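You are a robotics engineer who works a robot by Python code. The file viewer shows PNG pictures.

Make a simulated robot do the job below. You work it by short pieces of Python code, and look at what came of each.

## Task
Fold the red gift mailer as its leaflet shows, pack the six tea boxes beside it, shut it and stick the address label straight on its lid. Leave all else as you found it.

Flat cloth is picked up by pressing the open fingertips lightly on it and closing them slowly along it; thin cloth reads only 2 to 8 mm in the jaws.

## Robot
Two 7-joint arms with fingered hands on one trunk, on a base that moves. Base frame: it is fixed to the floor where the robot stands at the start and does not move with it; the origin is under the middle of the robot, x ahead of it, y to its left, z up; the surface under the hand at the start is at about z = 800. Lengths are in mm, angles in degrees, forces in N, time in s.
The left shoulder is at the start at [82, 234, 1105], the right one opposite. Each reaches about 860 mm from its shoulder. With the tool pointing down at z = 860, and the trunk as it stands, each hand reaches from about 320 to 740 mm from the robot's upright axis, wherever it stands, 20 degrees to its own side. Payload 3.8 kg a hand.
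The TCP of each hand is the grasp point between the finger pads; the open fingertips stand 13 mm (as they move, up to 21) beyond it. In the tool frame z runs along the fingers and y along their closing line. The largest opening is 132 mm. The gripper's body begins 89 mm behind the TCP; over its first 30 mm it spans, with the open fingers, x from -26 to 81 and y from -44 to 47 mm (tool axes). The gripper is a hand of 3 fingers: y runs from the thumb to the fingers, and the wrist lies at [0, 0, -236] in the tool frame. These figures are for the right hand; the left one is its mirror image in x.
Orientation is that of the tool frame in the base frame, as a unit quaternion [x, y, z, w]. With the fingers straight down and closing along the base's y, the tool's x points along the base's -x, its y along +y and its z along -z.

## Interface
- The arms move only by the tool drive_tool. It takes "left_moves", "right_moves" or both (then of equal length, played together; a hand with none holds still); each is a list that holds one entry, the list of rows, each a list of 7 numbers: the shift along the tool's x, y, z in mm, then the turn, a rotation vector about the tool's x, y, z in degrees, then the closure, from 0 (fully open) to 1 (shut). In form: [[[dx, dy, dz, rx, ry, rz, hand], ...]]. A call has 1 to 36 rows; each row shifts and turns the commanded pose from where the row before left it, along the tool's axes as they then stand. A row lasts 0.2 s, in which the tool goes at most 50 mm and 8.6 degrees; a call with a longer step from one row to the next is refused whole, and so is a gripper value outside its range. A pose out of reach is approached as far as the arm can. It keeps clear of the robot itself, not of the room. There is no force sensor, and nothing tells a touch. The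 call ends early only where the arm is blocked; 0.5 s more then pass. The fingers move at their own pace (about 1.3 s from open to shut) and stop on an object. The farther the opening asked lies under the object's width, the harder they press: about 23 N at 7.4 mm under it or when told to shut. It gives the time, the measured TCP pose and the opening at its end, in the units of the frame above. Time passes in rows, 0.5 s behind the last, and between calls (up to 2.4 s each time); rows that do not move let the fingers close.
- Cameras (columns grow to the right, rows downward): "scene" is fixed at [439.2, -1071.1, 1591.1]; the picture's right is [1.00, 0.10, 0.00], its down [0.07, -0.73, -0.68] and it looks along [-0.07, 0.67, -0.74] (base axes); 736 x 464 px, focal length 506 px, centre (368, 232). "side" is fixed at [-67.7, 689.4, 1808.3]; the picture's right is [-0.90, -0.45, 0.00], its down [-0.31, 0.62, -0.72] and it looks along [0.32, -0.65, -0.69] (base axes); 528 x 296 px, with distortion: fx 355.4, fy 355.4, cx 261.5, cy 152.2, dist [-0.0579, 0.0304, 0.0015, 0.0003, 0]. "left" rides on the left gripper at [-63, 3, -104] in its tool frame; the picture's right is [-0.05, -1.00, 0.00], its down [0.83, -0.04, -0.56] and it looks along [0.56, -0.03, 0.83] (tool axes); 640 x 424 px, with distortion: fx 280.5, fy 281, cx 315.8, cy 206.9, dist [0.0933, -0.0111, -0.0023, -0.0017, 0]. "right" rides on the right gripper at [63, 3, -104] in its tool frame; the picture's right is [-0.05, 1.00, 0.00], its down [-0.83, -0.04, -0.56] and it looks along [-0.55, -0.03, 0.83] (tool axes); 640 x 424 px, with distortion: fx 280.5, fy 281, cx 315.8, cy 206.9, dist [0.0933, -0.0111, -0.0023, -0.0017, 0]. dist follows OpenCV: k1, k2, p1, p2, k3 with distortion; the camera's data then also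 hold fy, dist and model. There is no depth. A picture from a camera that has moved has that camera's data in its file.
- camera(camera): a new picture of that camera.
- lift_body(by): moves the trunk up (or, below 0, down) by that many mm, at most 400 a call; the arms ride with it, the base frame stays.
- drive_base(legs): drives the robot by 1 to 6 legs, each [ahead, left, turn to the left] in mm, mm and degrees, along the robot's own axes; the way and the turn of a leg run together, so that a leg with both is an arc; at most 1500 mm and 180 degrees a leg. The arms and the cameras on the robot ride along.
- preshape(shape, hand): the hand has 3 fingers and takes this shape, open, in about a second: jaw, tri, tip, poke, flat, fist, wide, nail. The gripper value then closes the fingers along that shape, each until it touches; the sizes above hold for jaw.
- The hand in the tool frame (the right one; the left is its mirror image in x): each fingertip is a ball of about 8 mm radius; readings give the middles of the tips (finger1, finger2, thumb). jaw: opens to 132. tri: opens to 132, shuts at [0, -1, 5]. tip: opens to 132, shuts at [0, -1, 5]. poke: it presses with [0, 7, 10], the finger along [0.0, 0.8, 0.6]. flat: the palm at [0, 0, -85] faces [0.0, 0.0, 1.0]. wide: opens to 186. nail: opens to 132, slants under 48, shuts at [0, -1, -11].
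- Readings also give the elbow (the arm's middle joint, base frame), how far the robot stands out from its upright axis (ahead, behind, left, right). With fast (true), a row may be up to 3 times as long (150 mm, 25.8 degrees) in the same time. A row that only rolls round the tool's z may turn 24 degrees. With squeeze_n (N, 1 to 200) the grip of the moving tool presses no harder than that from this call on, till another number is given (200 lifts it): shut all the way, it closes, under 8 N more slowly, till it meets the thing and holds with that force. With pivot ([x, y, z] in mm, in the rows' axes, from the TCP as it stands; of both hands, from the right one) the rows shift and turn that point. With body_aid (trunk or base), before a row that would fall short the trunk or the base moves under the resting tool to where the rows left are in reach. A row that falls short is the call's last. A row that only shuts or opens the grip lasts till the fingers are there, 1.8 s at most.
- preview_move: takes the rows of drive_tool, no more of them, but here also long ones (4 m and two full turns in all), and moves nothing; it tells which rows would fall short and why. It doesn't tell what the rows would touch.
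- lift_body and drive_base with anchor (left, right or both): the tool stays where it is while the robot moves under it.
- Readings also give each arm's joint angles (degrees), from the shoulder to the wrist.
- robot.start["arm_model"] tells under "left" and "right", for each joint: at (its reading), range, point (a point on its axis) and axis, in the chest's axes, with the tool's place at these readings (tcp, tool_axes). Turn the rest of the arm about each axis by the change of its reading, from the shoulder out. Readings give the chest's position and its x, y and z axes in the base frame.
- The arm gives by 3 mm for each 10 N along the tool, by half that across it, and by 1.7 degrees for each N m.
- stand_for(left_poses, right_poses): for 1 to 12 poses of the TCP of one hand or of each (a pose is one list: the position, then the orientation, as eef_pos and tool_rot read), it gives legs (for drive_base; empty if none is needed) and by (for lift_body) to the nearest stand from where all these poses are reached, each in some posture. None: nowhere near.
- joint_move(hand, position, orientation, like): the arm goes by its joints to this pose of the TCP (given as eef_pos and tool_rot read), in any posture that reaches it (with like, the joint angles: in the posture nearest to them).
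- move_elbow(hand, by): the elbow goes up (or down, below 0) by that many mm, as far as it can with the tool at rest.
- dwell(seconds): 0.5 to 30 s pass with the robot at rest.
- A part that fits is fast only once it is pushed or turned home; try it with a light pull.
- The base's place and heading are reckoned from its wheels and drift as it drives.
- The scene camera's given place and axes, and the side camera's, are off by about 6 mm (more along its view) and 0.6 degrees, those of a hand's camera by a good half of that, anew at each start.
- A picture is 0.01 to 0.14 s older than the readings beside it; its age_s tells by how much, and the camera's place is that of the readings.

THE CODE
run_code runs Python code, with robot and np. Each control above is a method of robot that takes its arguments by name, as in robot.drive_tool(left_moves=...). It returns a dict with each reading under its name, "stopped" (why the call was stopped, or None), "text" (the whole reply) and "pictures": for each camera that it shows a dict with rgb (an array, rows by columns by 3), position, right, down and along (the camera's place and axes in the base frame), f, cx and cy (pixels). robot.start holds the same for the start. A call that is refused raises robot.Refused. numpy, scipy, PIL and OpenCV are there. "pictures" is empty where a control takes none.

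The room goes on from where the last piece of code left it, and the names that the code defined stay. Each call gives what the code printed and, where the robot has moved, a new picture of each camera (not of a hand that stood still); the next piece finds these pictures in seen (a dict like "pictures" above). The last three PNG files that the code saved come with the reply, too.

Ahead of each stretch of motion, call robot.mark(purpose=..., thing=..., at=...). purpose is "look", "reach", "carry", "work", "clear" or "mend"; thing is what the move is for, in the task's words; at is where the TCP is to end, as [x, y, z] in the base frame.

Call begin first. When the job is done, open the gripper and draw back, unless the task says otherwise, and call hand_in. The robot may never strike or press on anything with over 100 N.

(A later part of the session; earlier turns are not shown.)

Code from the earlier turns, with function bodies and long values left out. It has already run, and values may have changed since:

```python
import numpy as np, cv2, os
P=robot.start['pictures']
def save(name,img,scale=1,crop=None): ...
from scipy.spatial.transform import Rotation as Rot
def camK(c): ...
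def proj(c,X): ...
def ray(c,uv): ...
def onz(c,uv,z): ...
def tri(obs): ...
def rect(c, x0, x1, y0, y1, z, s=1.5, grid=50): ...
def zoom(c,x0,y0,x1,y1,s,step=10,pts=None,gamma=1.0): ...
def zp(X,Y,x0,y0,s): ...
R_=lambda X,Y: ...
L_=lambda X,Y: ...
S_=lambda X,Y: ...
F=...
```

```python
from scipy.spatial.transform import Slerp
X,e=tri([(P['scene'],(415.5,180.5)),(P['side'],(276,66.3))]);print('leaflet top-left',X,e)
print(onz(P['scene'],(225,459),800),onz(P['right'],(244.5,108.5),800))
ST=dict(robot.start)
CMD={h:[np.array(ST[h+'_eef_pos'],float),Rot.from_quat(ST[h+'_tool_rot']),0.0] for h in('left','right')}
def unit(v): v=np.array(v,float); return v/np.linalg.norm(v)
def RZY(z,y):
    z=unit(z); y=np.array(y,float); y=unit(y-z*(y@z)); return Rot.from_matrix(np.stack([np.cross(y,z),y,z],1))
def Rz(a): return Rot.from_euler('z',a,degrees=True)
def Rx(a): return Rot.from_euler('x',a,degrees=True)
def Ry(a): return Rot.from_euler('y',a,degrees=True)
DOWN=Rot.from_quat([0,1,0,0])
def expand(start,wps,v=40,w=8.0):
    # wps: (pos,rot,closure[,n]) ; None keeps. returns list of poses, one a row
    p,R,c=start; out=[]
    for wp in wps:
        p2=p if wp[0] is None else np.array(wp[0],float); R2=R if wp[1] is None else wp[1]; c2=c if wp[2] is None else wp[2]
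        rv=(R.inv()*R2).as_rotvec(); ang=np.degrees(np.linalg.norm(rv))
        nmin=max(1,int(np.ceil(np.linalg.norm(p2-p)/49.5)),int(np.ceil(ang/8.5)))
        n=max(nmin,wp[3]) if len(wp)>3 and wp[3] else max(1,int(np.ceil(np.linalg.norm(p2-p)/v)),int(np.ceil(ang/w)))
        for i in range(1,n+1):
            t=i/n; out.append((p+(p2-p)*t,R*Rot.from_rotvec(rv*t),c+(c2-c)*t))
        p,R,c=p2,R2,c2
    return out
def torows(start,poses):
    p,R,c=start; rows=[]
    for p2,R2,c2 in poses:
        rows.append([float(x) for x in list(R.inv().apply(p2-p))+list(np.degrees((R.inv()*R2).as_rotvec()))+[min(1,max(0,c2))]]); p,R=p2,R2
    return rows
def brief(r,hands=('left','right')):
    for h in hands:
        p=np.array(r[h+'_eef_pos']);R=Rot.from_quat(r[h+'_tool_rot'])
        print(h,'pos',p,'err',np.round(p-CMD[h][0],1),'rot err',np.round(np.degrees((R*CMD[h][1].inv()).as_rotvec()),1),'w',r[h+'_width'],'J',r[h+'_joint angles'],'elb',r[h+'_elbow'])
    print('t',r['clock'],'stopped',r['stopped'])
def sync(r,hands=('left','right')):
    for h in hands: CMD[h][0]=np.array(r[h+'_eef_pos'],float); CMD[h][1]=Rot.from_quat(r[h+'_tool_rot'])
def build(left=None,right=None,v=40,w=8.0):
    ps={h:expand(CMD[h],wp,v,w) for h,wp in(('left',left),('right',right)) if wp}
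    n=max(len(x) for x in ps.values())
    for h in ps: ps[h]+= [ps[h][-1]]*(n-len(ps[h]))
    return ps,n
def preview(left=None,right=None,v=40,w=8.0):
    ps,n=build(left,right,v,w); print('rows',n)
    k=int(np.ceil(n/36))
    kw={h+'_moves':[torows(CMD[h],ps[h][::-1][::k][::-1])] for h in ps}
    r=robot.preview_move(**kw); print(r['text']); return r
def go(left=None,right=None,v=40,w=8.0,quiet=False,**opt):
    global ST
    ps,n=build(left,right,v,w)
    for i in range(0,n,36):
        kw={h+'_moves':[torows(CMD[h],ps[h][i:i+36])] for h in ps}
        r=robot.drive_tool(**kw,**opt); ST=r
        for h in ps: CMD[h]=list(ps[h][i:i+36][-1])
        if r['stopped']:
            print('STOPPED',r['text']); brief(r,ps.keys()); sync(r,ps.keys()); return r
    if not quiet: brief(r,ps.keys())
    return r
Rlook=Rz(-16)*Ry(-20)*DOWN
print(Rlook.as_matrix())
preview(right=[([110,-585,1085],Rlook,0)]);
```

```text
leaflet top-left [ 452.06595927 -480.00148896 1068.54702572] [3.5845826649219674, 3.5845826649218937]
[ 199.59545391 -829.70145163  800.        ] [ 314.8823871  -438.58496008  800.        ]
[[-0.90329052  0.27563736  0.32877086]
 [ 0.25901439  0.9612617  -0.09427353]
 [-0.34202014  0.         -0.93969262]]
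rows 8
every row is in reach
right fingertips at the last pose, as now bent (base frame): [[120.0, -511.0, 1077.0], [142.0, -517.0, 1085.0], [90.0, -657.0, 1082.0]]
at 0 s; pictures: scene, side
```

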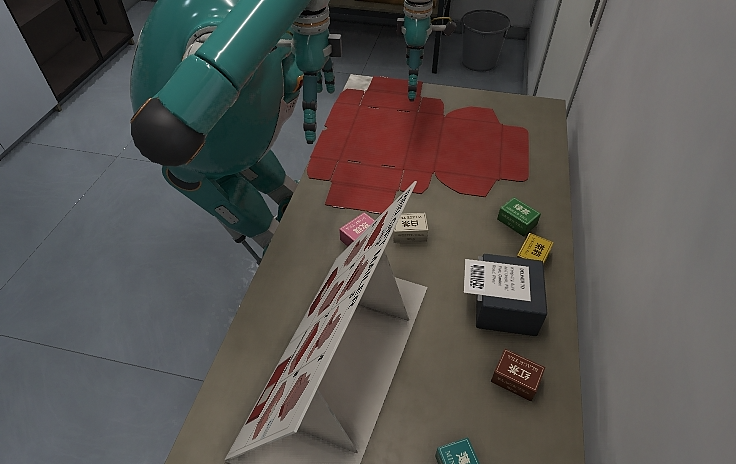

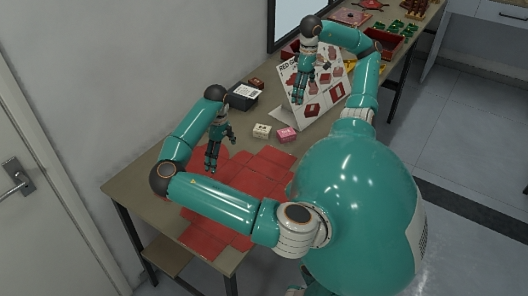

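```python
def handcam(h,p,R):
    c0=P[h]; R0=Rot.from_quat(robot.start[h+'_tool_rot']); p0=np.array(robot.start[h+'_eef_pos'])
    D=R*R0.inv(); c=dict(c0)
    c['position']=p+D.apply(c0['position']-p0)
    for k in('right','down','along'): c[k]=D.apply(c0[k])
    return c
BL=np.array([315,-438.6,800]);BR=np.array([199.6,-829.7,800]);TL=np.array([452,-480,1068.5]);TR=TL+BR-BL
im=P['right']['rgb'].copy()
for col,(p,R) in zip([(255,0,0),(0,255,0),(0,0,255)],[([110,-585,1085],Rlook),([110,-592,1075],Rz(-16)*Ry(-35)*DOWN),([130,-595,1090],Rz(-16)*Ry(-42)*DOWN)]):
    c=handcam('right',np.array(p,float),R); uv=proj(c,[BL,BR,TR,TL]); print(c['position'],uv.round())
    cv2.polylines(im,[uv.astype(np.int32)],True,col,1)
save('a.png',im)
```

```text
[  19.97221991 -555.36289712 1160.99026875] [[456. 100.]
 [171. 112.]
 [161. 335.]
 [480. 326.]]
[   4.16851435 -557.83125747 1123.8883798 ] [[482.  29.]
 [149.  46.]
 [177. 281.]
 [471. 271.]]
[  19.2377225  -559.41737566 1124.97820361] [[503. -46.]
 [117. -24.]
 [172. 243.]
 [468. 231.]]
at 0 s; pictures: a.png
```

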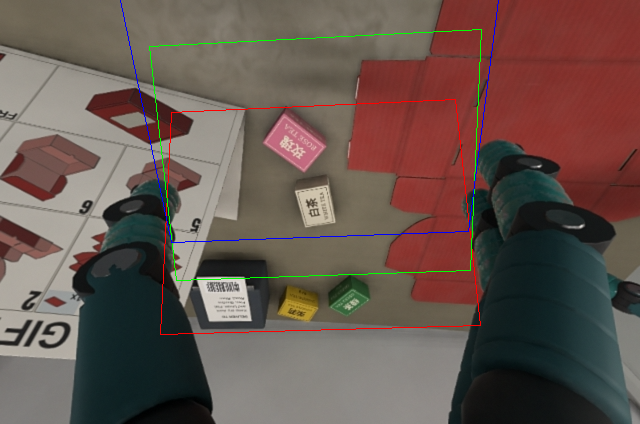

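```python
robot.mark(purpose='look',thing='leaflet',at=[112,-595,1075])
r=go(right=[([112,-595,1075],Rz(-16)*Ry(-35)*DOWN,0)])
c=robot.camera(camera='right')['pictures']['right']
def rectq(c,O,U,V,w,h,s):
    a,b=np.meshgrid(np.arange(-15,w+15,1/s),np.arange(-15,h+15,1/s))
    uv=proj(c,O+a[...,None]*U+b[...,None]*V).astype(np.float32)
    return cv2.remap(np.ascontiguousarray(c['rgb']),uv[...,0],uv[...,1],cv2.INTER_LANCZOS4)
LEAF=c
save('a.png',rectq(c,TL,unit(TR-TL),unit(BL-TL),408,305,3.5))
```

```text
right pos [ 112.5 -594.9 1074.6] err [ 0.5  0.1 -0.4] rot err [0.2 0.1 0.4] w 132.1 J [-44.0, 41.9, 111.5, 119.2, -72.4, 99.6, 84.9] elb [-200.4, -451.5, 1054.5]
t 3.1 stopped None
at 3 s; pictures: scene, right, side, a.png
```

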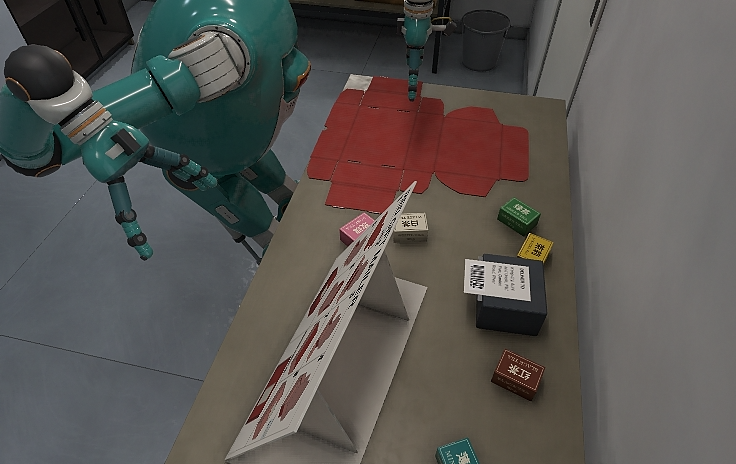

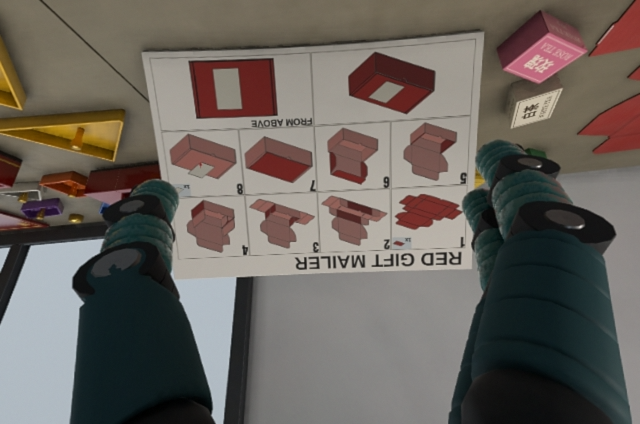

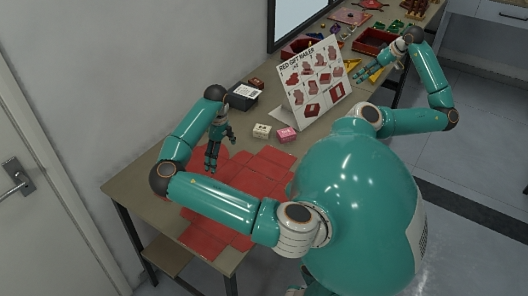

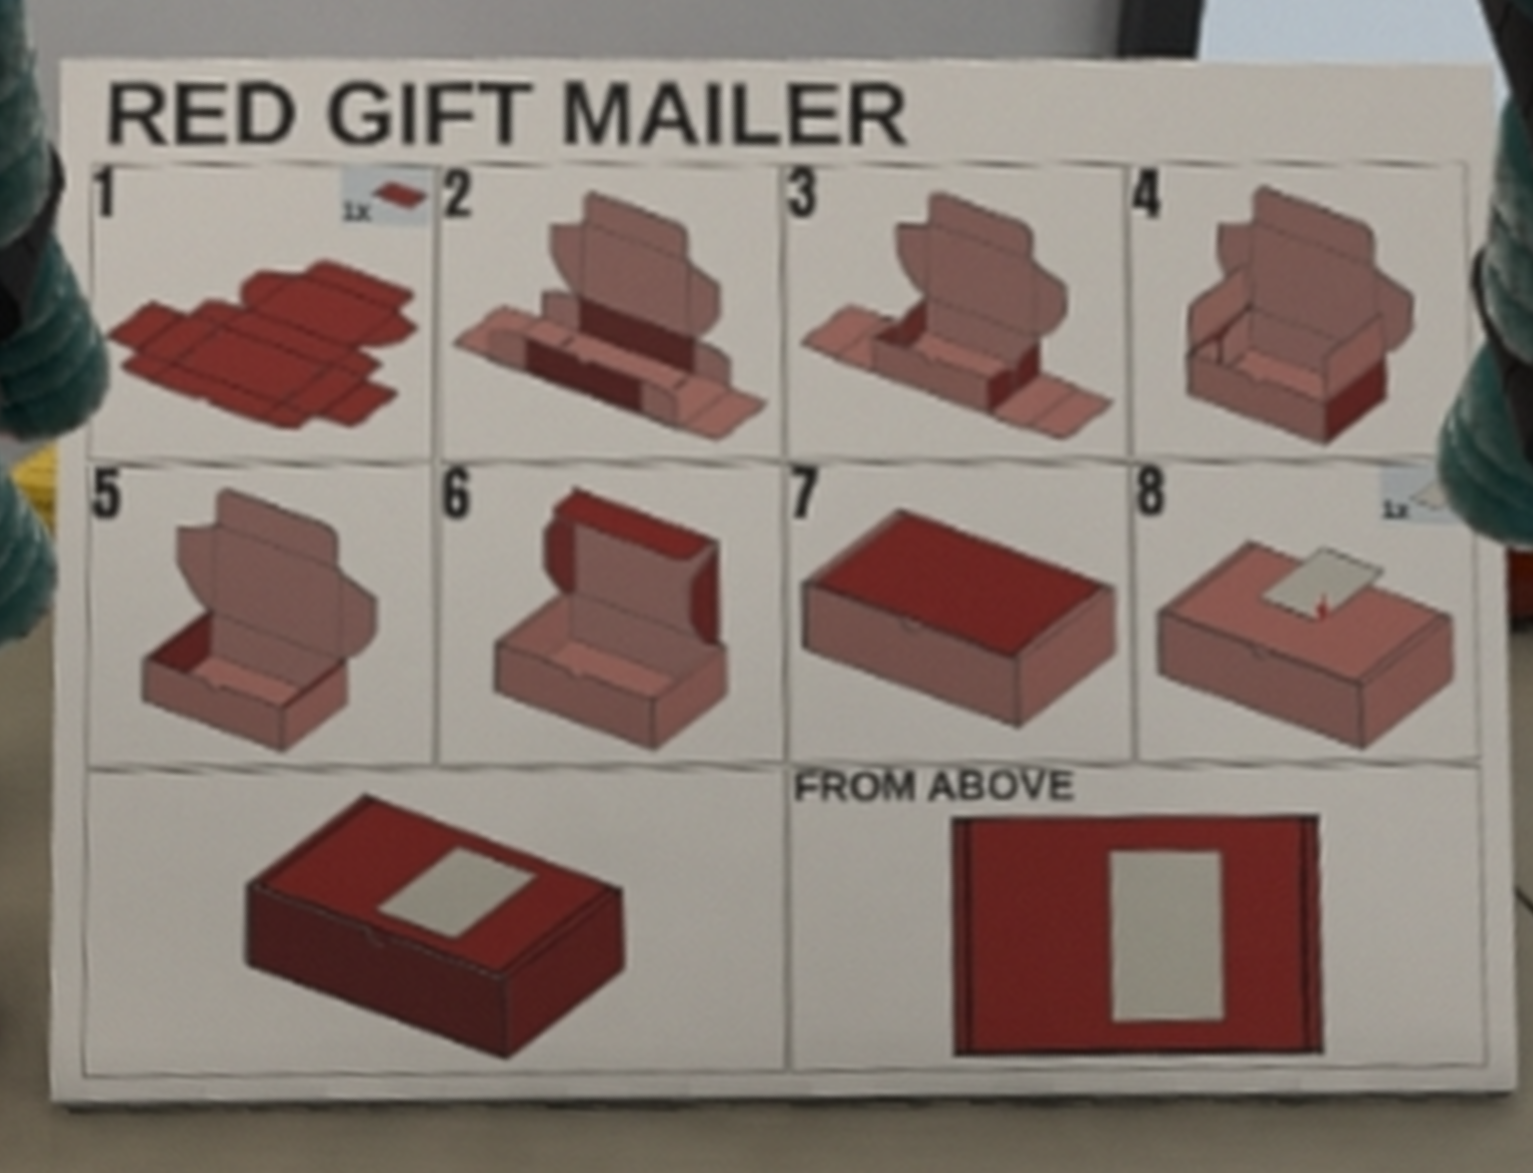

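```python
BOX={'o':np.array([367.2,-18.2,800.]),'yaw':-6.3}
def B(a,b=None,z=None):
    v=np.array(a,float) if b is None else np.array([a,b,z],float)
    return BOX['o']+Rz(BOX['yaw']).apply(v)
def Binv(p): return Rz(-BOX['yaw']).apply(np.array(p,float)-BOX['o'])
def Bv(*v): return Rz(BOX['yaw']).apply(np.array(v if len(v)==3 else v[0],float))
def rectB(c,a0,a1,b0,b1,z,s=2,grid=20,gamma=1):
    A,Bb=np.meshgrid(np.arange(a1,a0,-1/s),np.arange(b1,b0,-1/s),indexing='ij')
    W=B(np.stack([A,Bb,np.full_like(A,z)],-1).reshape(-1,3)).reshape(A.shape+(3,))
    uv=proj(c,W).astype(np.float32)
    im=cv2.remap(np.ascontiguousarray(c['rgb']),uv[...,0],uv[...,1],cv2.INTER_CUBIC)
    if gamma!=1: im=(255*(im/255.)**gamma).astype(np.uint8)
    for x in np.arange(np.ceil(a0/grid)*grid,a1,grid):
        r=int(round((a1-x)*s)); cv2.putText(im,str(int(x)),(2,r+4),0,0.4,(255,255,0),1)
        for y in np.arange(np.ceil(b0/grid)*grid,b1,grid):
            cc=int(round((b1-y)*s)); cv2.drawMarker(im,(cc,r),(0,255,255),cv2.MARKER_CROSS,3,1)
    for y in np.arange(np.ceil(b0/grid)*grid,b1,grid):
        cc=int(round((b1-y)*s)); cv2.putText(im,str(int(y)),(cc-14,12),0,0.4,(255,255,0),1)
    return im
save('a.png',rectB(P['left'],-180,170,-300,300,1,2.6,gamma=0.8))
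save('b.png',rectB(P['right'],-170,400,-310,60,1,2.4,gamma=0.8))
sc=[robot.camera(camera='scene')['pictures']['scene'] for i in range(6)]
S0=dict(sc[0]); S0['rgb']=np.mean([s['rgb'] for s in sc],0).astype(np.uint8)
save('c.png',rectB(S0,-190,450,-310,310,1,1.8,gamma=0.8))
```

```text
at 3 s; pictures: a.png, b.png, c.png
```

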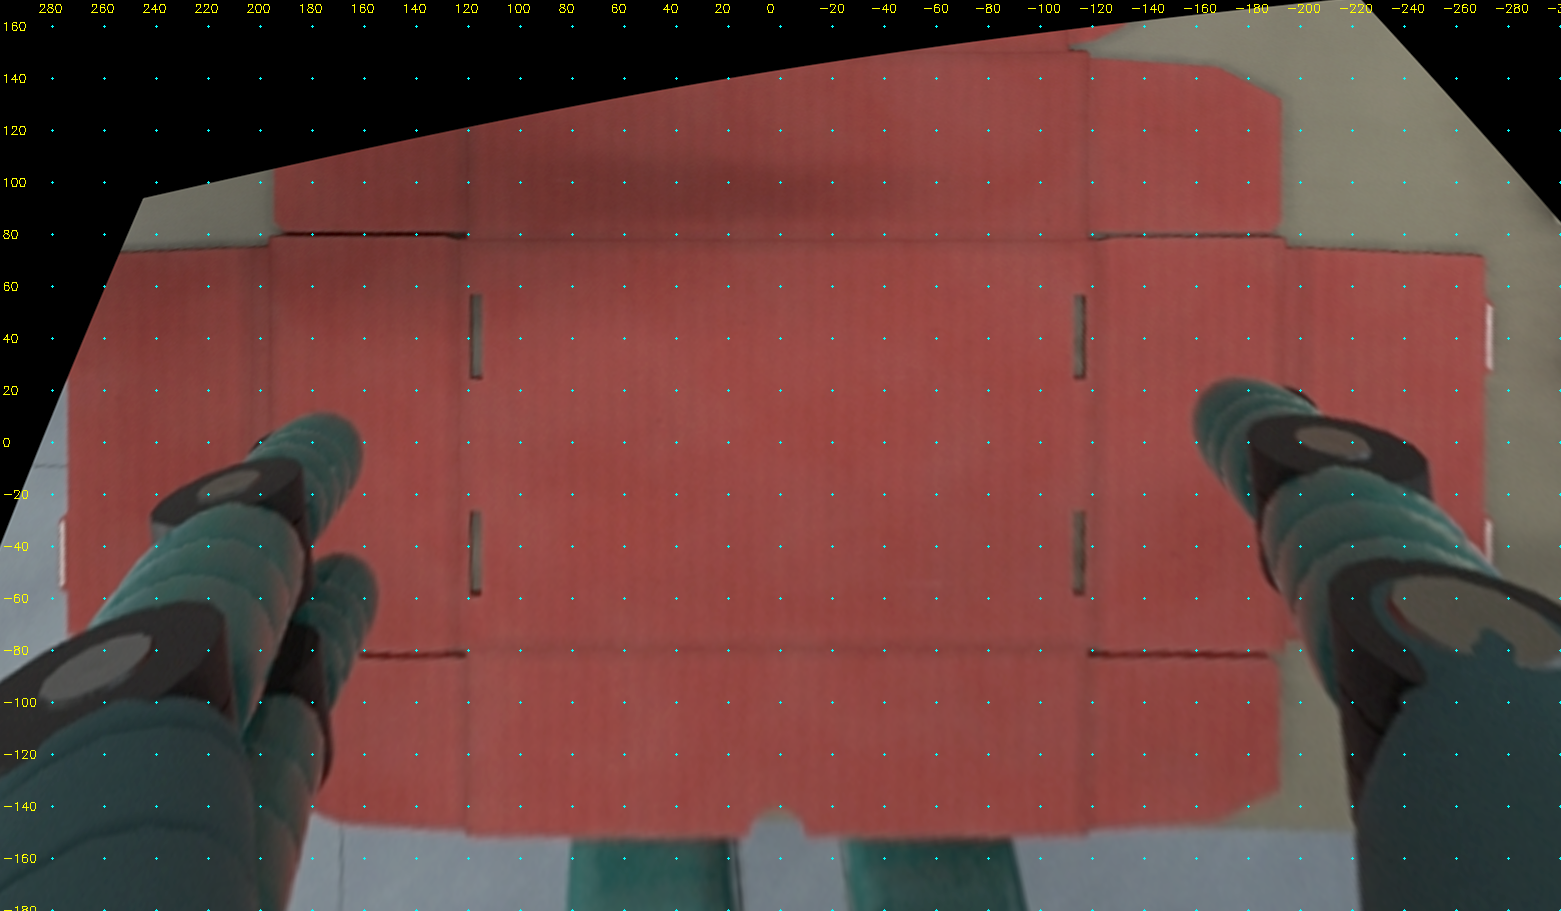

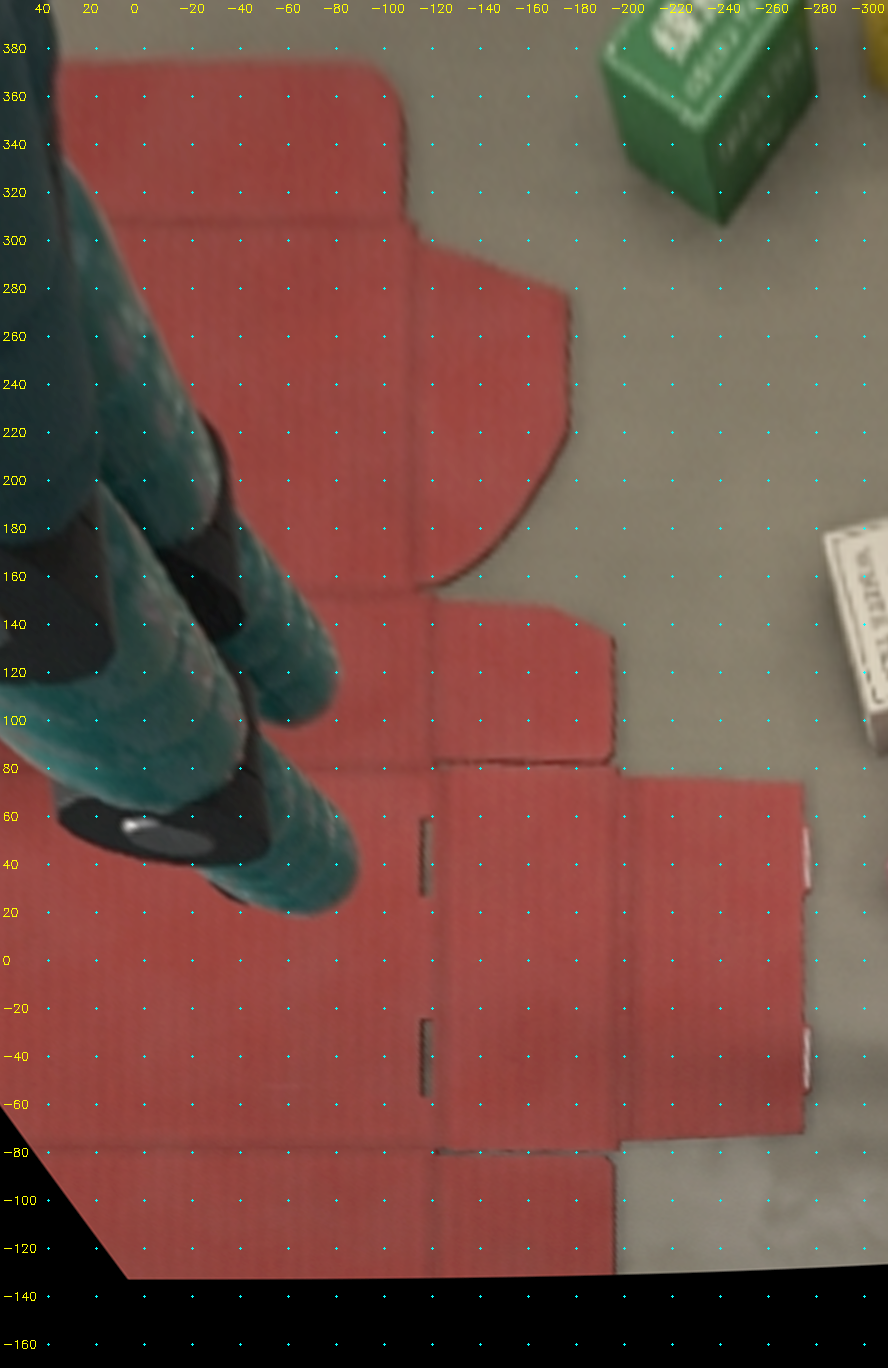

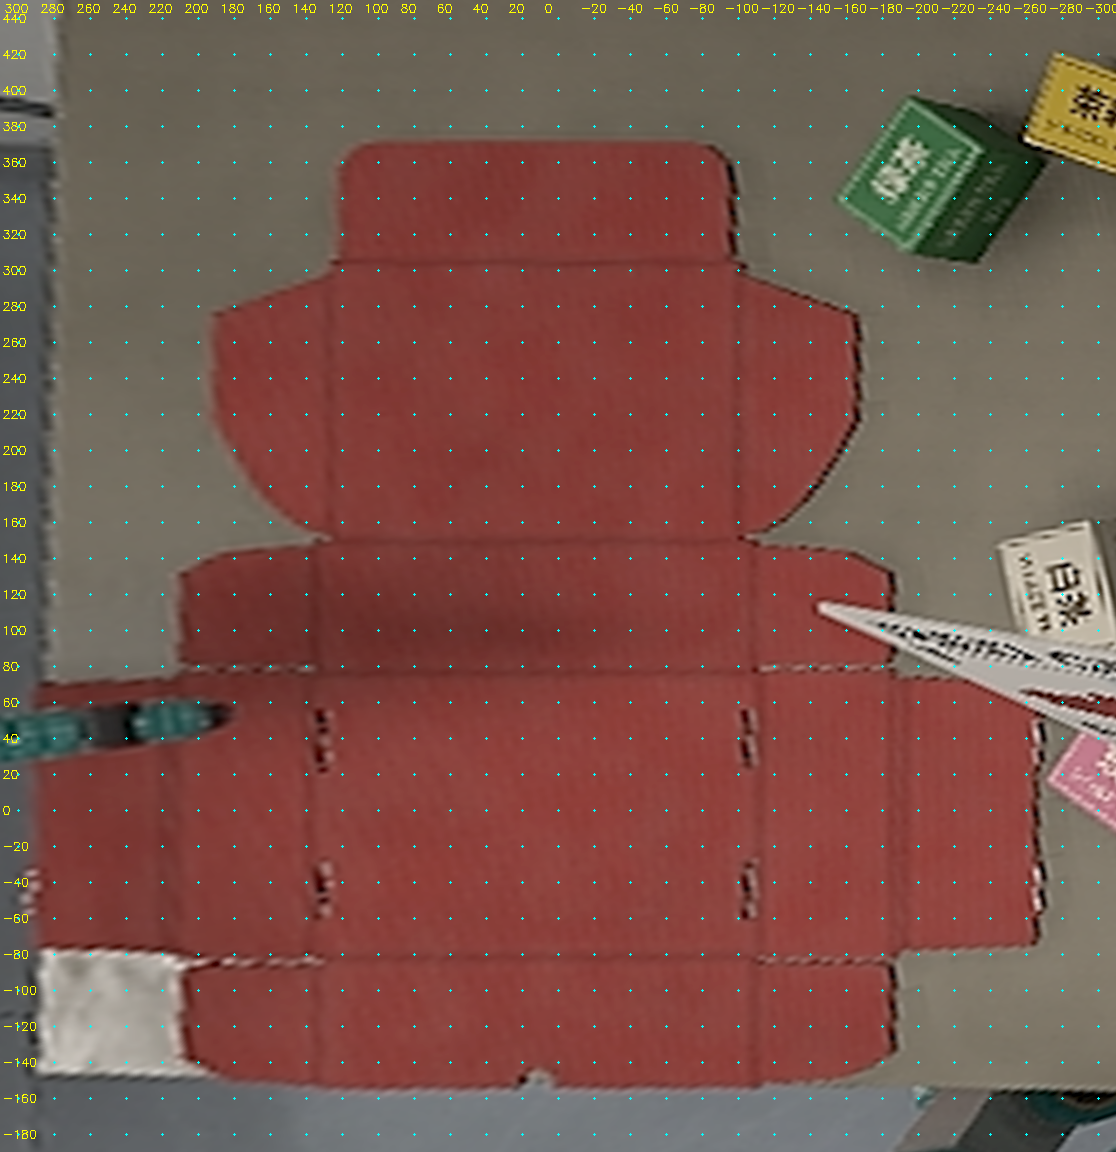

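```python
AM=robot.start['arm_model']
def chestT(r=None):
    r=r or ST; return np.array(r['chest position'],float),np.array(r['chest axes'],float).T
def fk(h,q,ch=None):
    m=AM[h]; R=np.eye(3); t=np.zeros(3); pts=[];axs=[]
    for i in range(7):
        a=np.array(m['axis'][i]);p=np.array(m['point'][i])
        pts.append(R@p+t); axs.append(R@a)
        Ri=Rot.from_rotvec(unit(a)*np.radians(q[i]-m['at'][i])).as_matrix()
        t=R@(p-Ri@p)+t; R=R@Ri
    tcp=R@np.array(m['tcp'])+t; Rt=R@np.array(m['tool_axes']).T
    cp,cR=ch or chestT()
    return cR@tcp+cp,cR@Rt,np.array(pts)@cR.T+cp,np.array(axs)@cR.T
for h in('left','right'):
    f=fk(h,ST[h+'_joint angles']); print(f[0],ST[h+'_eef_pos'],f[2].round())
print(ST['chest position'],ST['chest axes'],ST['robot x, y, heading'],ST['stands out'])
save('a.png',zoom(S0,60,100,240,270,6,gamma=0.7))
save('b.png',zoom(P['scene'],280,0,450,150,7,gamma=0.7))
```

```text
[439.33901321 -20.60618206 972.51984747] [439.5, -21.0, 972.0] [[  53.  174. 1088.]
 [  82.  235. 1107.]
 [ 175.  254. 1122.]
 [ 398.  272. 1162.]
 [ 431.  180. 1181.]
 [ 439.  -21. 1209.]
 [ 439.  -21. 1154.]]
[ 111.3374819  -594.45747823 1075.05153637] [112.5, -594.9, 1074.6] [[  53. -173. 1088.]
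 [  43. -241. 1099.]
 [ -33. -298. 1080.]
 [-200. -451. 1056.]
 [-152. -502. 1128.]
 [ -19. -558. 1269.]
 [  11. -567. 1224.]]
[35.2, 0.6, 1096.6] [[0.9112, 0.0, -0.4119], [0.0, 1.0, 0.0], [0.4119, 0.0, 0.9112]] [0.0, -4.8, -0.1] [526.0, 280.0, 327.0, 681.0]
at 3 s; pictures: a.png, b.png
```

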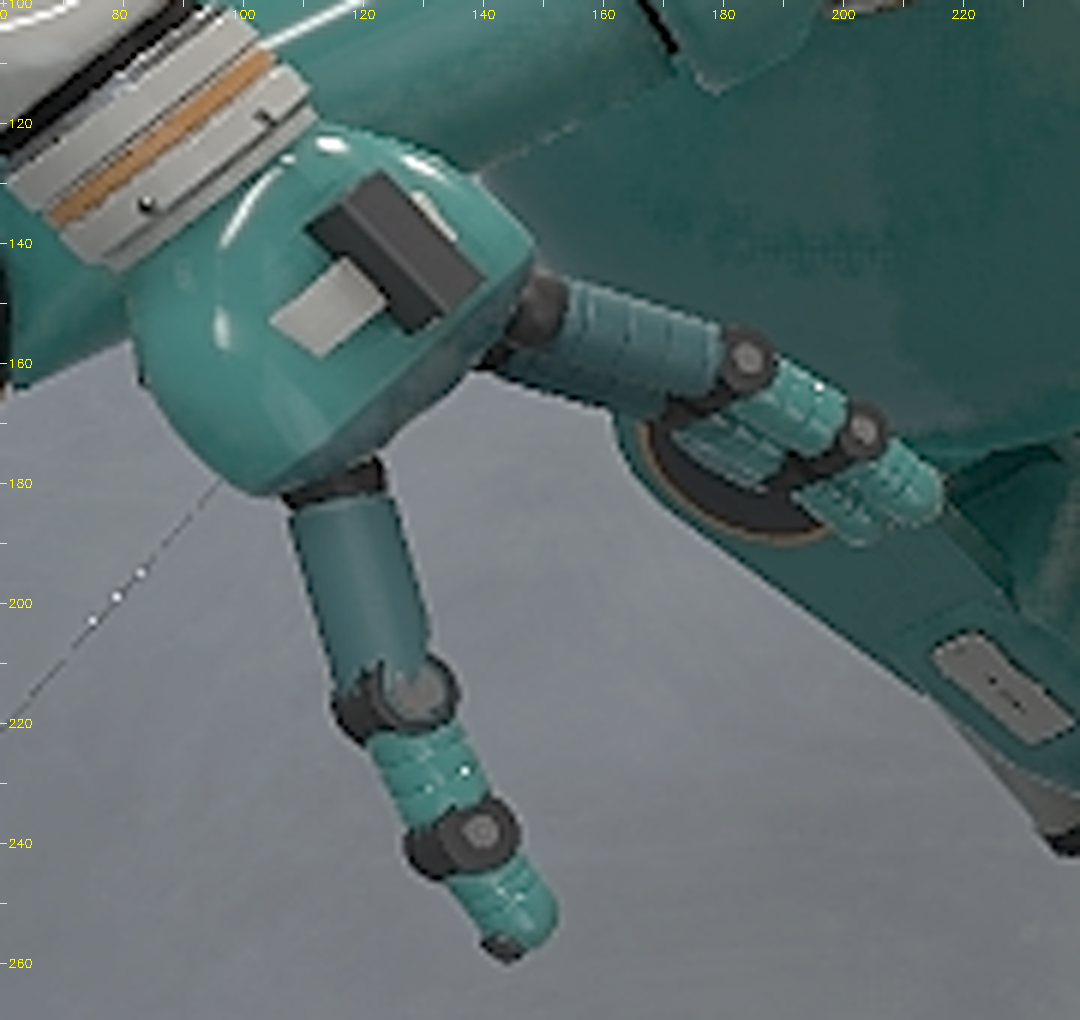

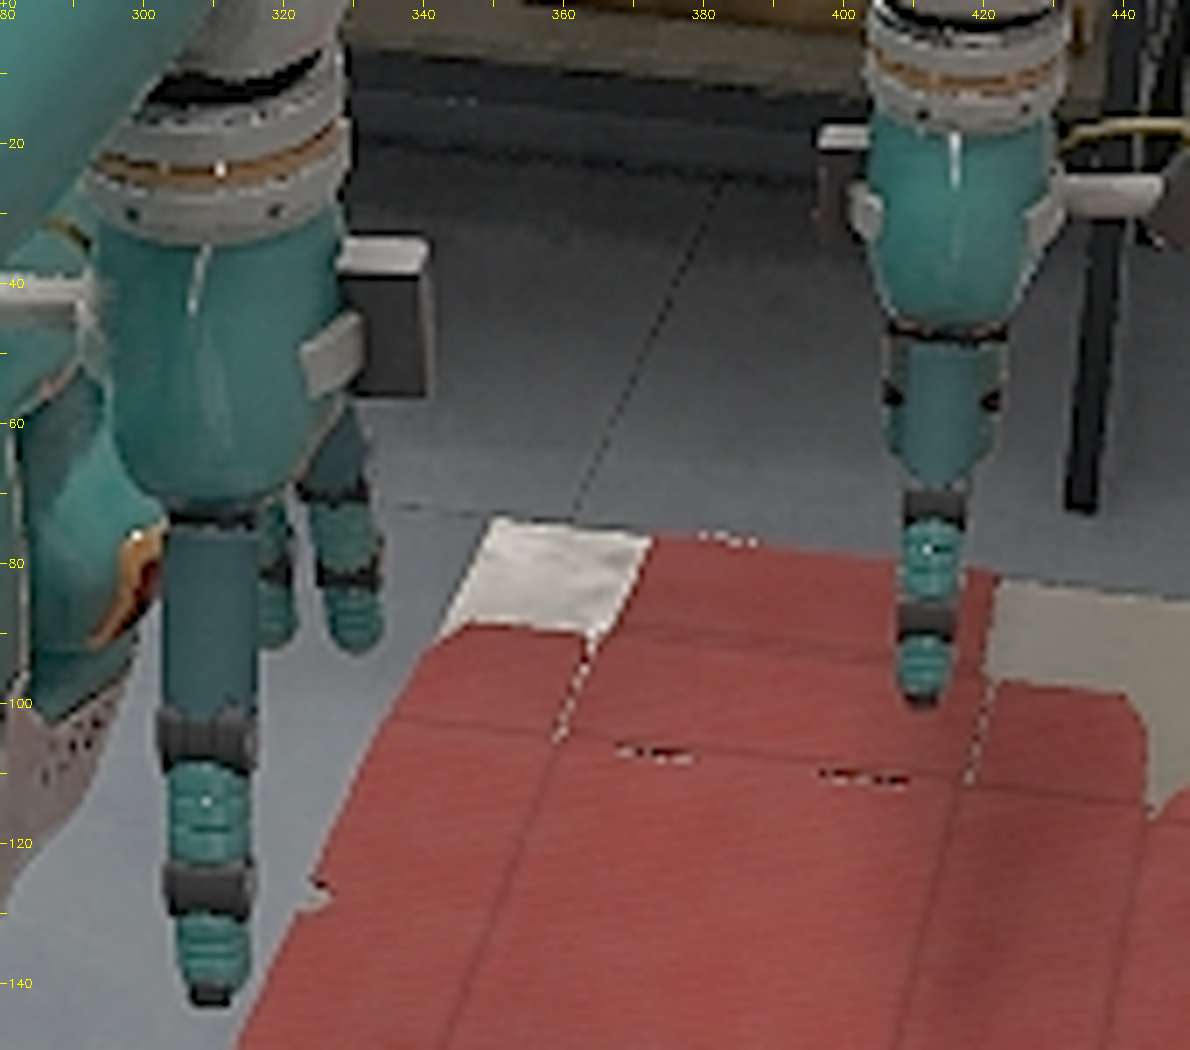

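```python
BOX['o']=np.array([367.0,-18.0,799.5])
def RB(z,y): return RZY(Bv(z),Bv(y))
def sd(a): return np.sin(np.radians(a))
def cd(a): return np.cos(np.radians(a))
Rhold=RB([0,0,-1],[0,1,0])
Rsc=RB([0,-sd(15),-cd(15)],[0,1,0])
rw=[([270,-420,1010],Rz(-8)*Ry(-10)*DOWN,0),(B(-50,-25,50),Rhold,0),(B(-50,-25,12),Rhold,0)]
lw=[(B(335,110,70),Rsc,0.7,10),(B(335,100,5),Rsc,0.7)]
print(B(335,100,5),B(-50,-25,12))
preview(left=lw,right=rw);
```

```text
[710.95035119  44.63510133 804.5       ] [314.55859445 -37.36230833 811.5       ]
rows 19
left hand would fall short: row 10, 12 (row 10: the arm is stretched; short by 29.0 mm and 2.0 degrees; the last pose is in reach with the trunk moved by -150.0 mm; with body_aid the robot looks for a place from which the rows are in reach)
right hand would fall short: row 10, 11, 12, 13, 17, 18, 19 (row 10: joint 4 at its end (1 is at the shoulder); short by 10.0 mm and 0.0 degrees; another posture of the arm reaches the last pose; with body_aid the robot looks for a place from which the rows are in reach)
left fingertips at the last pose, as now bent (base frame): [[730.0, 113.0, 781.0], [706.0, 116.0, 781.0], [702.0, -28.0, 820.0]]
right fingertips at the last pose, as now bent (base frame): [[310.0, 37.0, 807.0], [334.0, 34.0, 807.0], [306.0, -112.0, 808.0]]
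at 3 s; pictures: scene, side
```

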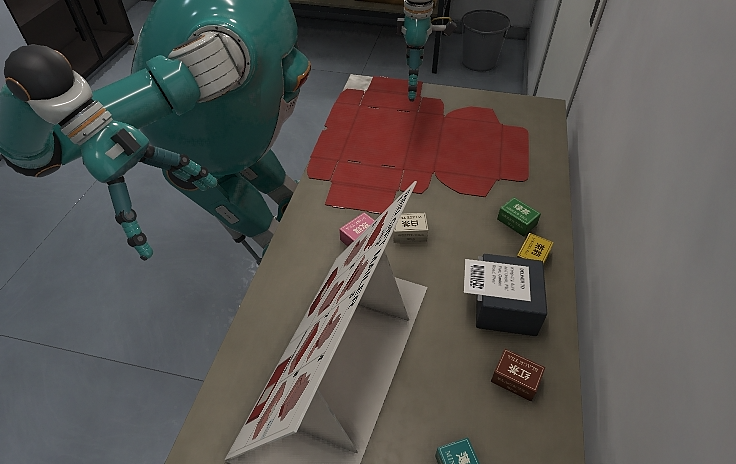

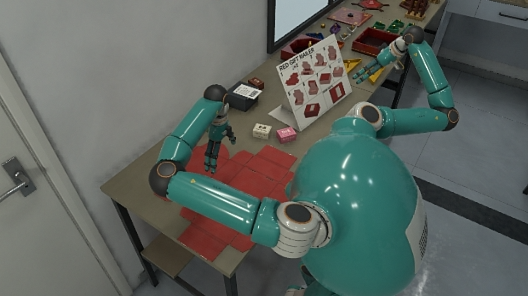

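```python
from scipy.optimize import least_squares
def ik(h,p,R,q0,ch=None,wq=0.02):
    rng=np.array(AM[h]['range'],float); q0=np.clip(np.array(q0,float),rng[:,0]+.1,rng[:,1]-.1); Rm=R.as_matrix()
    def f(q):
        t,Rt,_,_=fk(h,q,ch)
        return np.r_[t-p,200*Rot.from_matrix(Rt@Rm.T).as_rotvec(),wq*(q-q0)]
    s=least_squares(f,q0,bounds=(rng[:,0],rng[:,1]))
    return s.x,np.linalg.norm(s.fun[:6])
def wrist(p,R): return np.array(p)+R.apply([0,0,-236])
def tilt(dirab,ang):
    d=unit([dirab[0],dirab[1],0]); return d*sd(ang)+np.array([0,0,-cd(ang)])
Rhold=RB(tilt((0,1),38),[1,0,0])
rw=[([285,-385,975],RB(tilt((0.2,1),25),[0.8,0.6,0]),0.7),(B(20,-110,70),Rhold,1)]
def Rscoop(dirab,ang,side=1):
    # side=+1: the fingers trail and scoop, -1: the thumb does
    d=unit([dirab[0],dirab[1],0]); return RB(tilt(dirab,ang),-side*d)
lw=[(B(300,150,90),Rscoop((0.45,-0.9),30),0.72,14)]
preview(left=lw,right=rw+[(B(20,-100,15),Rhold,1)]);
for ang in(15,30,45):
  for da in(0,0.3,0.58):
    R=Rscoop((da,-1),ang); print(ang,da,np.linalg.norm(wrist(B(345,109,5)+R.apply([0,-28,0]),R)-[82,235,1107]).round())
```

```text
rows 19
right hand would fall short: row 10, 11, 12, 13, 14, 15, 16, 17 (row 10: joint 1, 7 at its end (1 is at the shoulder); short by 8.0 mm and 1.0 degrees; another posture of the arm reaches the last pose; with body_aid the robot looks for a place from which the rows are in reach)
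left fingertips at the last pose, as now bent (base frame): [[671.0, 160.0, 849.0], [648.0, 152.0, 849.0], [704.0, 35.0, 924.0]]
right fingertips at the last pose, as now bent (base frame): [[450.0, -115.0, 819.0], [448.0, -134.0, 804.0], [301.0, -109.0, 812.0]]
15 0 664.0
15 0.3 654.0
15 0.58 648.0
30 0 662.0
30 0.3 635.0
30 0.58 616.0
45 0 667.0
45 0.3 625.0
45 0.58 594.0
at 3 s; pictures: scene, side
```

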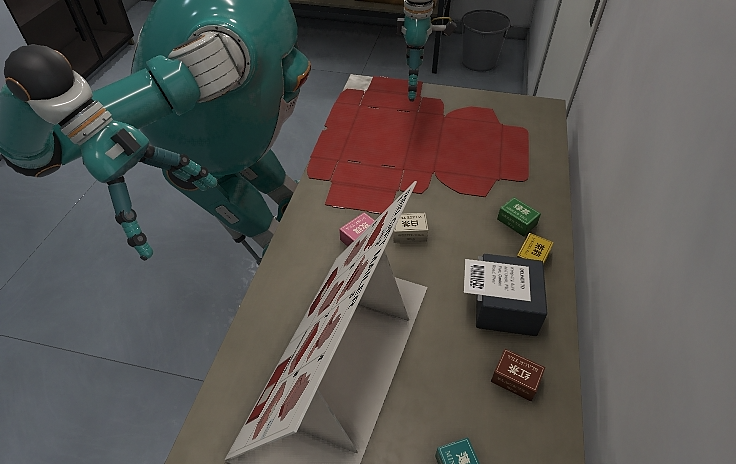

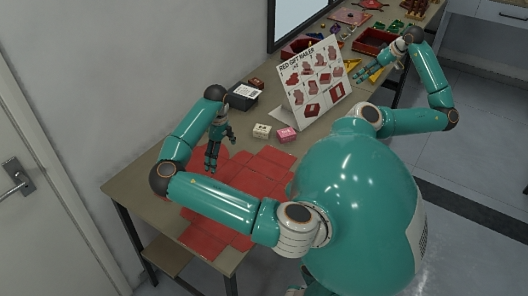

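```python
rs=np.random.RandomState(0)
def postures(h,p,R,n=40,ch=None):
    rng=np.array(AM[h]['range'],float); out=[]
    for i in range(n):
        q0=rng[:,0]+(rng[:,1]-rng[:,0])*(0.15+0.7*rs.rand(7))
        q,e=ik(h,p,R,q0,ch,0.002)
        if e<1:
            el=fk(h,q,ch)[2][3]; m=np.min(np.minimum(q-rng[:,0],rng[:,1]-q))
            out.append((q,el,m))
    out.sort(key=lambda o:o[1][2]); last=None
    for q,el,m in out:
        if m>4: print(q.round(),'elbow',el.round(),'margin',round(m))
    return out
Rhold=RB(tilt((0,1),38),[-1,0,0])
o=postures('right',B(20,-100,17),Rhold,30)
```

```text
[  34.   37.   -3.  132. -108.   98.   59.] elbow [ 165. -412.  831.] margin 12
[  35.   38.   -3.  132. -107.   97.   59.] elbow [ 166. -416.  833.] margin 12
[  35.   40.   -5.  132.   74.  -94. -120.] elbow [ 168. -427.  842.] margin 12
[  37.   52.  -12.  132.   78.  -82. -117.] elbow [ 177. -471.  888.] margin 12
[  37.   53.  -13.  132.   79.  -81. -117.] elbow [ 178. -473.  890.] margin 12
[  37.   55.  -14.  132. -101.   79.   64.] elbow [ 180. -480.  900.] margin 12
[  40.   61.  -19.  132.   81.  -72. -115.] elbow [ 187. -496.  928.] margin 12
[  40.   61.  -20.  132.   82.  -72. -115.] elbow [ 187. -497.  930.] margin 12
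[ 40.  62. -20. 132. -98.  71.  65.] elbow [ 188. -499.  934.] margin 12
[ 44.  69. -28. 133. -96.  63.  66.] elbow [ 198. -514.  971.] margin 11
[  46.   71.  -30.  133.   85.  -61. -114.] elbow [ 201. -516.  980.] margin 11
[ 48.  73. -33. 133. -94.  58.  67.] elbow [ 204. -520.  994.] margin 11
[ 48.  73. -33. 133. -94.  58.  67.] elbow [ 205. -520.  995.] margin 11
[ 57.  79. -46. 133. -92.  49.  67.] elbow [ 217. -525. 1036.] margin 11
[ 58.  80. -47. 133. -92.  49.  67.] elbow [ 218. -525. 1039.] margin 11
[  62.   81.  -51.  133.   88.  -46. -112.] elbow [ 222. -525. 1052.] margin 11
[ 64.  82. -55. 134. -91.  44.  68.] elbow [ 224. -524. 1060.] margin 10
[ 65.  83. -56. 134. -91.  44.  68.] elbow [ 225. -524. 1062.] margin 10
[ 69.  84. -61. 134. -90.  41.  68.] elbow [ 229. -523. 1074.] margin 10
[ 80.  86. -74. 134. -89.  36.  68.] elbow [ 237. -519. 1099.] margin 10
at 3 s; pictures: none, as the robot has not moved
```

```python
def handpts(h,p,Rm,open_=1.0):
    sx=1 if h=='right' else -1
    yo=16+67*open_
    L=[[x,y,13] for x in(-20,20) for y in(-yo,yo)]+[[x,y,-89] for x in(-28,81*sx) for y in(-46,47)]+[[81*sx,0,-125],[-45*sx,0,-120]]
    return np.array(L)@Rm.T+p
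def leafdist(X):
    X=np.atleast_2d(X); U=unit(TR-TL);V=unit(BL-TL); d=X-TL
    a=np.clip(d@U,0,408);b=np.clip(d@V,0,305)
    return np.linalg.norm(d-a[:,None]*U-b[:,None]*V,axis=1)
def armclear(h,q,ch=None,open_=1):
    t,Rm,pts,_=fk(h,q,ch); s=np.linspace(0,1,12)[:,None]
    up=pts[1]+(pts[3]-pts[1])*s; fo=pts[3]+(pts[5]-pts[3])*s; ha=pts[5]+(t-Rm[:,2]*89-pts[5])*s
    return dict(upper=leafdist(up).min()-62,fore=leafdist(fo).min()-55,palm=leafdist(ha).min()-48,hand=leafdist(handpts(h,t,Rm,open_)).min())
q0=np.array(ST['right_joint angles']); q1,e=ik('right',B(20,-115,90),Rhold,[57,79,-46,133,-92,49,67]); print(q1.round(),e)
for t in np.linspace(0,1,9):
    q=q0+(q1-q0)*t; f=fk('right',q); print(f[0].round(),f[2][3].round(),{k:round(v) for k,v in armclear('right',q).items()})
rw=[([290,-385,985],RB(tilt((0.2,1),22),[-0.6,0.8,0]),0.7),(B(20,-115,90),Rhold,1),(B(20,-100,17),Rhold,1)]
r=preview(right=rw)
print({k:v for k,v in r.items() if k not in('pictures','text')})
```

```text
[ 61.  88. -38. 136. -78.  53.  66.] 0.003620844133773741
[ 111. -594. 1075.] [-200. -451. 1056.] {'upper': 374, 'fore': 418, 'palm': 294, 'hand': 241}
[ 213. -555. 1010.] [-144. -488. 1006.] {'upper': 368, 'fore': 304, 'palm': 185, 'hand': 111}
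[ 303. -483.  973.] [ -78. -515.  972.] {'upper': 333, 'fore': 205, 'palm': 100, 'hand': 17}
[ 368. -392.  957.] [  -8. -532.  957.] {'upper': 262, 'fore': 133, 'palm': 48, 'hand': 29}
[ 402. -300.  950.] [  58. -540.  960.] {'upper': 205, 'fore': 91, 'palm': 66, 'hand': 46}
[ 409. -222.  942.] [ 116. -542.  978.] {'upper': 164, 'fore': 86, 'palm': 93, 'hand': 110}
[ 401. -167.  928.] [ 161. -540. 1009.] {'upper': 141, 'fore': 99, 'palm': 123, 'hand': 156}
[ 387. -139.  909.] [ 191. -538. 1047.] {'upper': 134, 'fore': 106, 'palm': 151, 'hand': 179}
[ 374. -134.  889.] [ 205. -535. 1087.] {'upper': 142, 'fore': 114, 'palm': 165, 'hand': 184}
rows 18
every row is in reach
right fingertips at the last pose, as now bent (base frame): [[301.0, -118.0, 805.0], [303.0, -99.0, 820.0], [450.0, -125.0, 813.0]]
{'stopped': None, 'every row is in reach': '', 'right fingertips at the last pose, as now bent (base frame)': [[301.0, -118.0, 805.0], [303.0, -99.0, 820.0], [450.0, -125.0, 813.0]]}
at 3 s; pictures: scene, side
```

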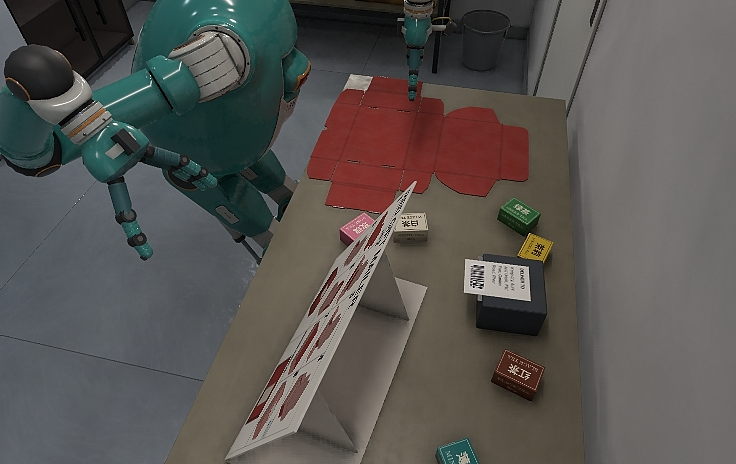

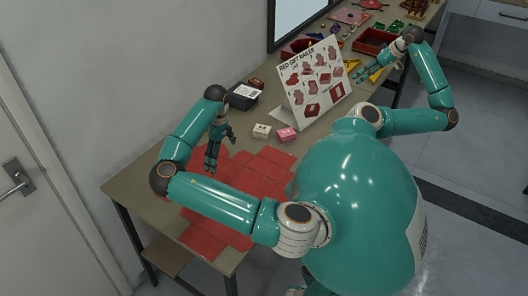

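```python
robot.mark(purpose='reach',thing='red gift mailer',at=B(300,150,90).tolist())
r=robot.preshape(shape='nail',hand='left'); print(r['left_fingertips'],r['left_width'])
lw=[(B(300,150,90),Rscoop((0.45,-0.9),30),0.72,14)]
rw=[([290,-385,985],RB(tilt((0.2,1),22),[-0.6,0.8,0]),0.7),(B(20,-115,90),Rhold,1)]
r=go(left=lw,right=rw)
print(r['left_fingertips'],r['right_fingertips'],r['chest position'])
cl=robot.camera(camera='left')['pictures']['left']
save('a.png',zoom(cl,160,60,480,330,4,gamma=0.7))
```

```text
[[-12.1, 73.9, 4.9], [12.2, 73.1, 5.1], [0.2, -75.0, 4.0]] 131.7
left pos [680.4  98.6 890.9] err [-1.2  0.4  1.4] rot err [ 0.1 -0.1 -0.2] w 38.3 J [98.0, 47.5, -57.6, 62.6, -82.8, 71.6, -37.2] elb [381.5, 353.1, 1071.5]
right pos [ 371.8 -134.1  889.4] err [-2.5  0.4 -0.1] rot err [ 0.  -0.1  0.2] w 0.0 J [-47.7, 126.2, 61.2, 129.6, -57.8, 30.6, 48.8] elb [204.5, -501.0, 1203.8]
t 7.8 stopped None
[[-11.4, 26.7, -9.7], [12.1, 27.3, -10.7], [0.0, -28.3, -11.8]] [[11.6, 4.0, 3.7], [-12.3, 4.4, 4.7], [-0.2, -5.1, 3.7]] [33.8, -0.1, 1097.5]
at 8 s; pictures: scene, right, left, side, a.png
```

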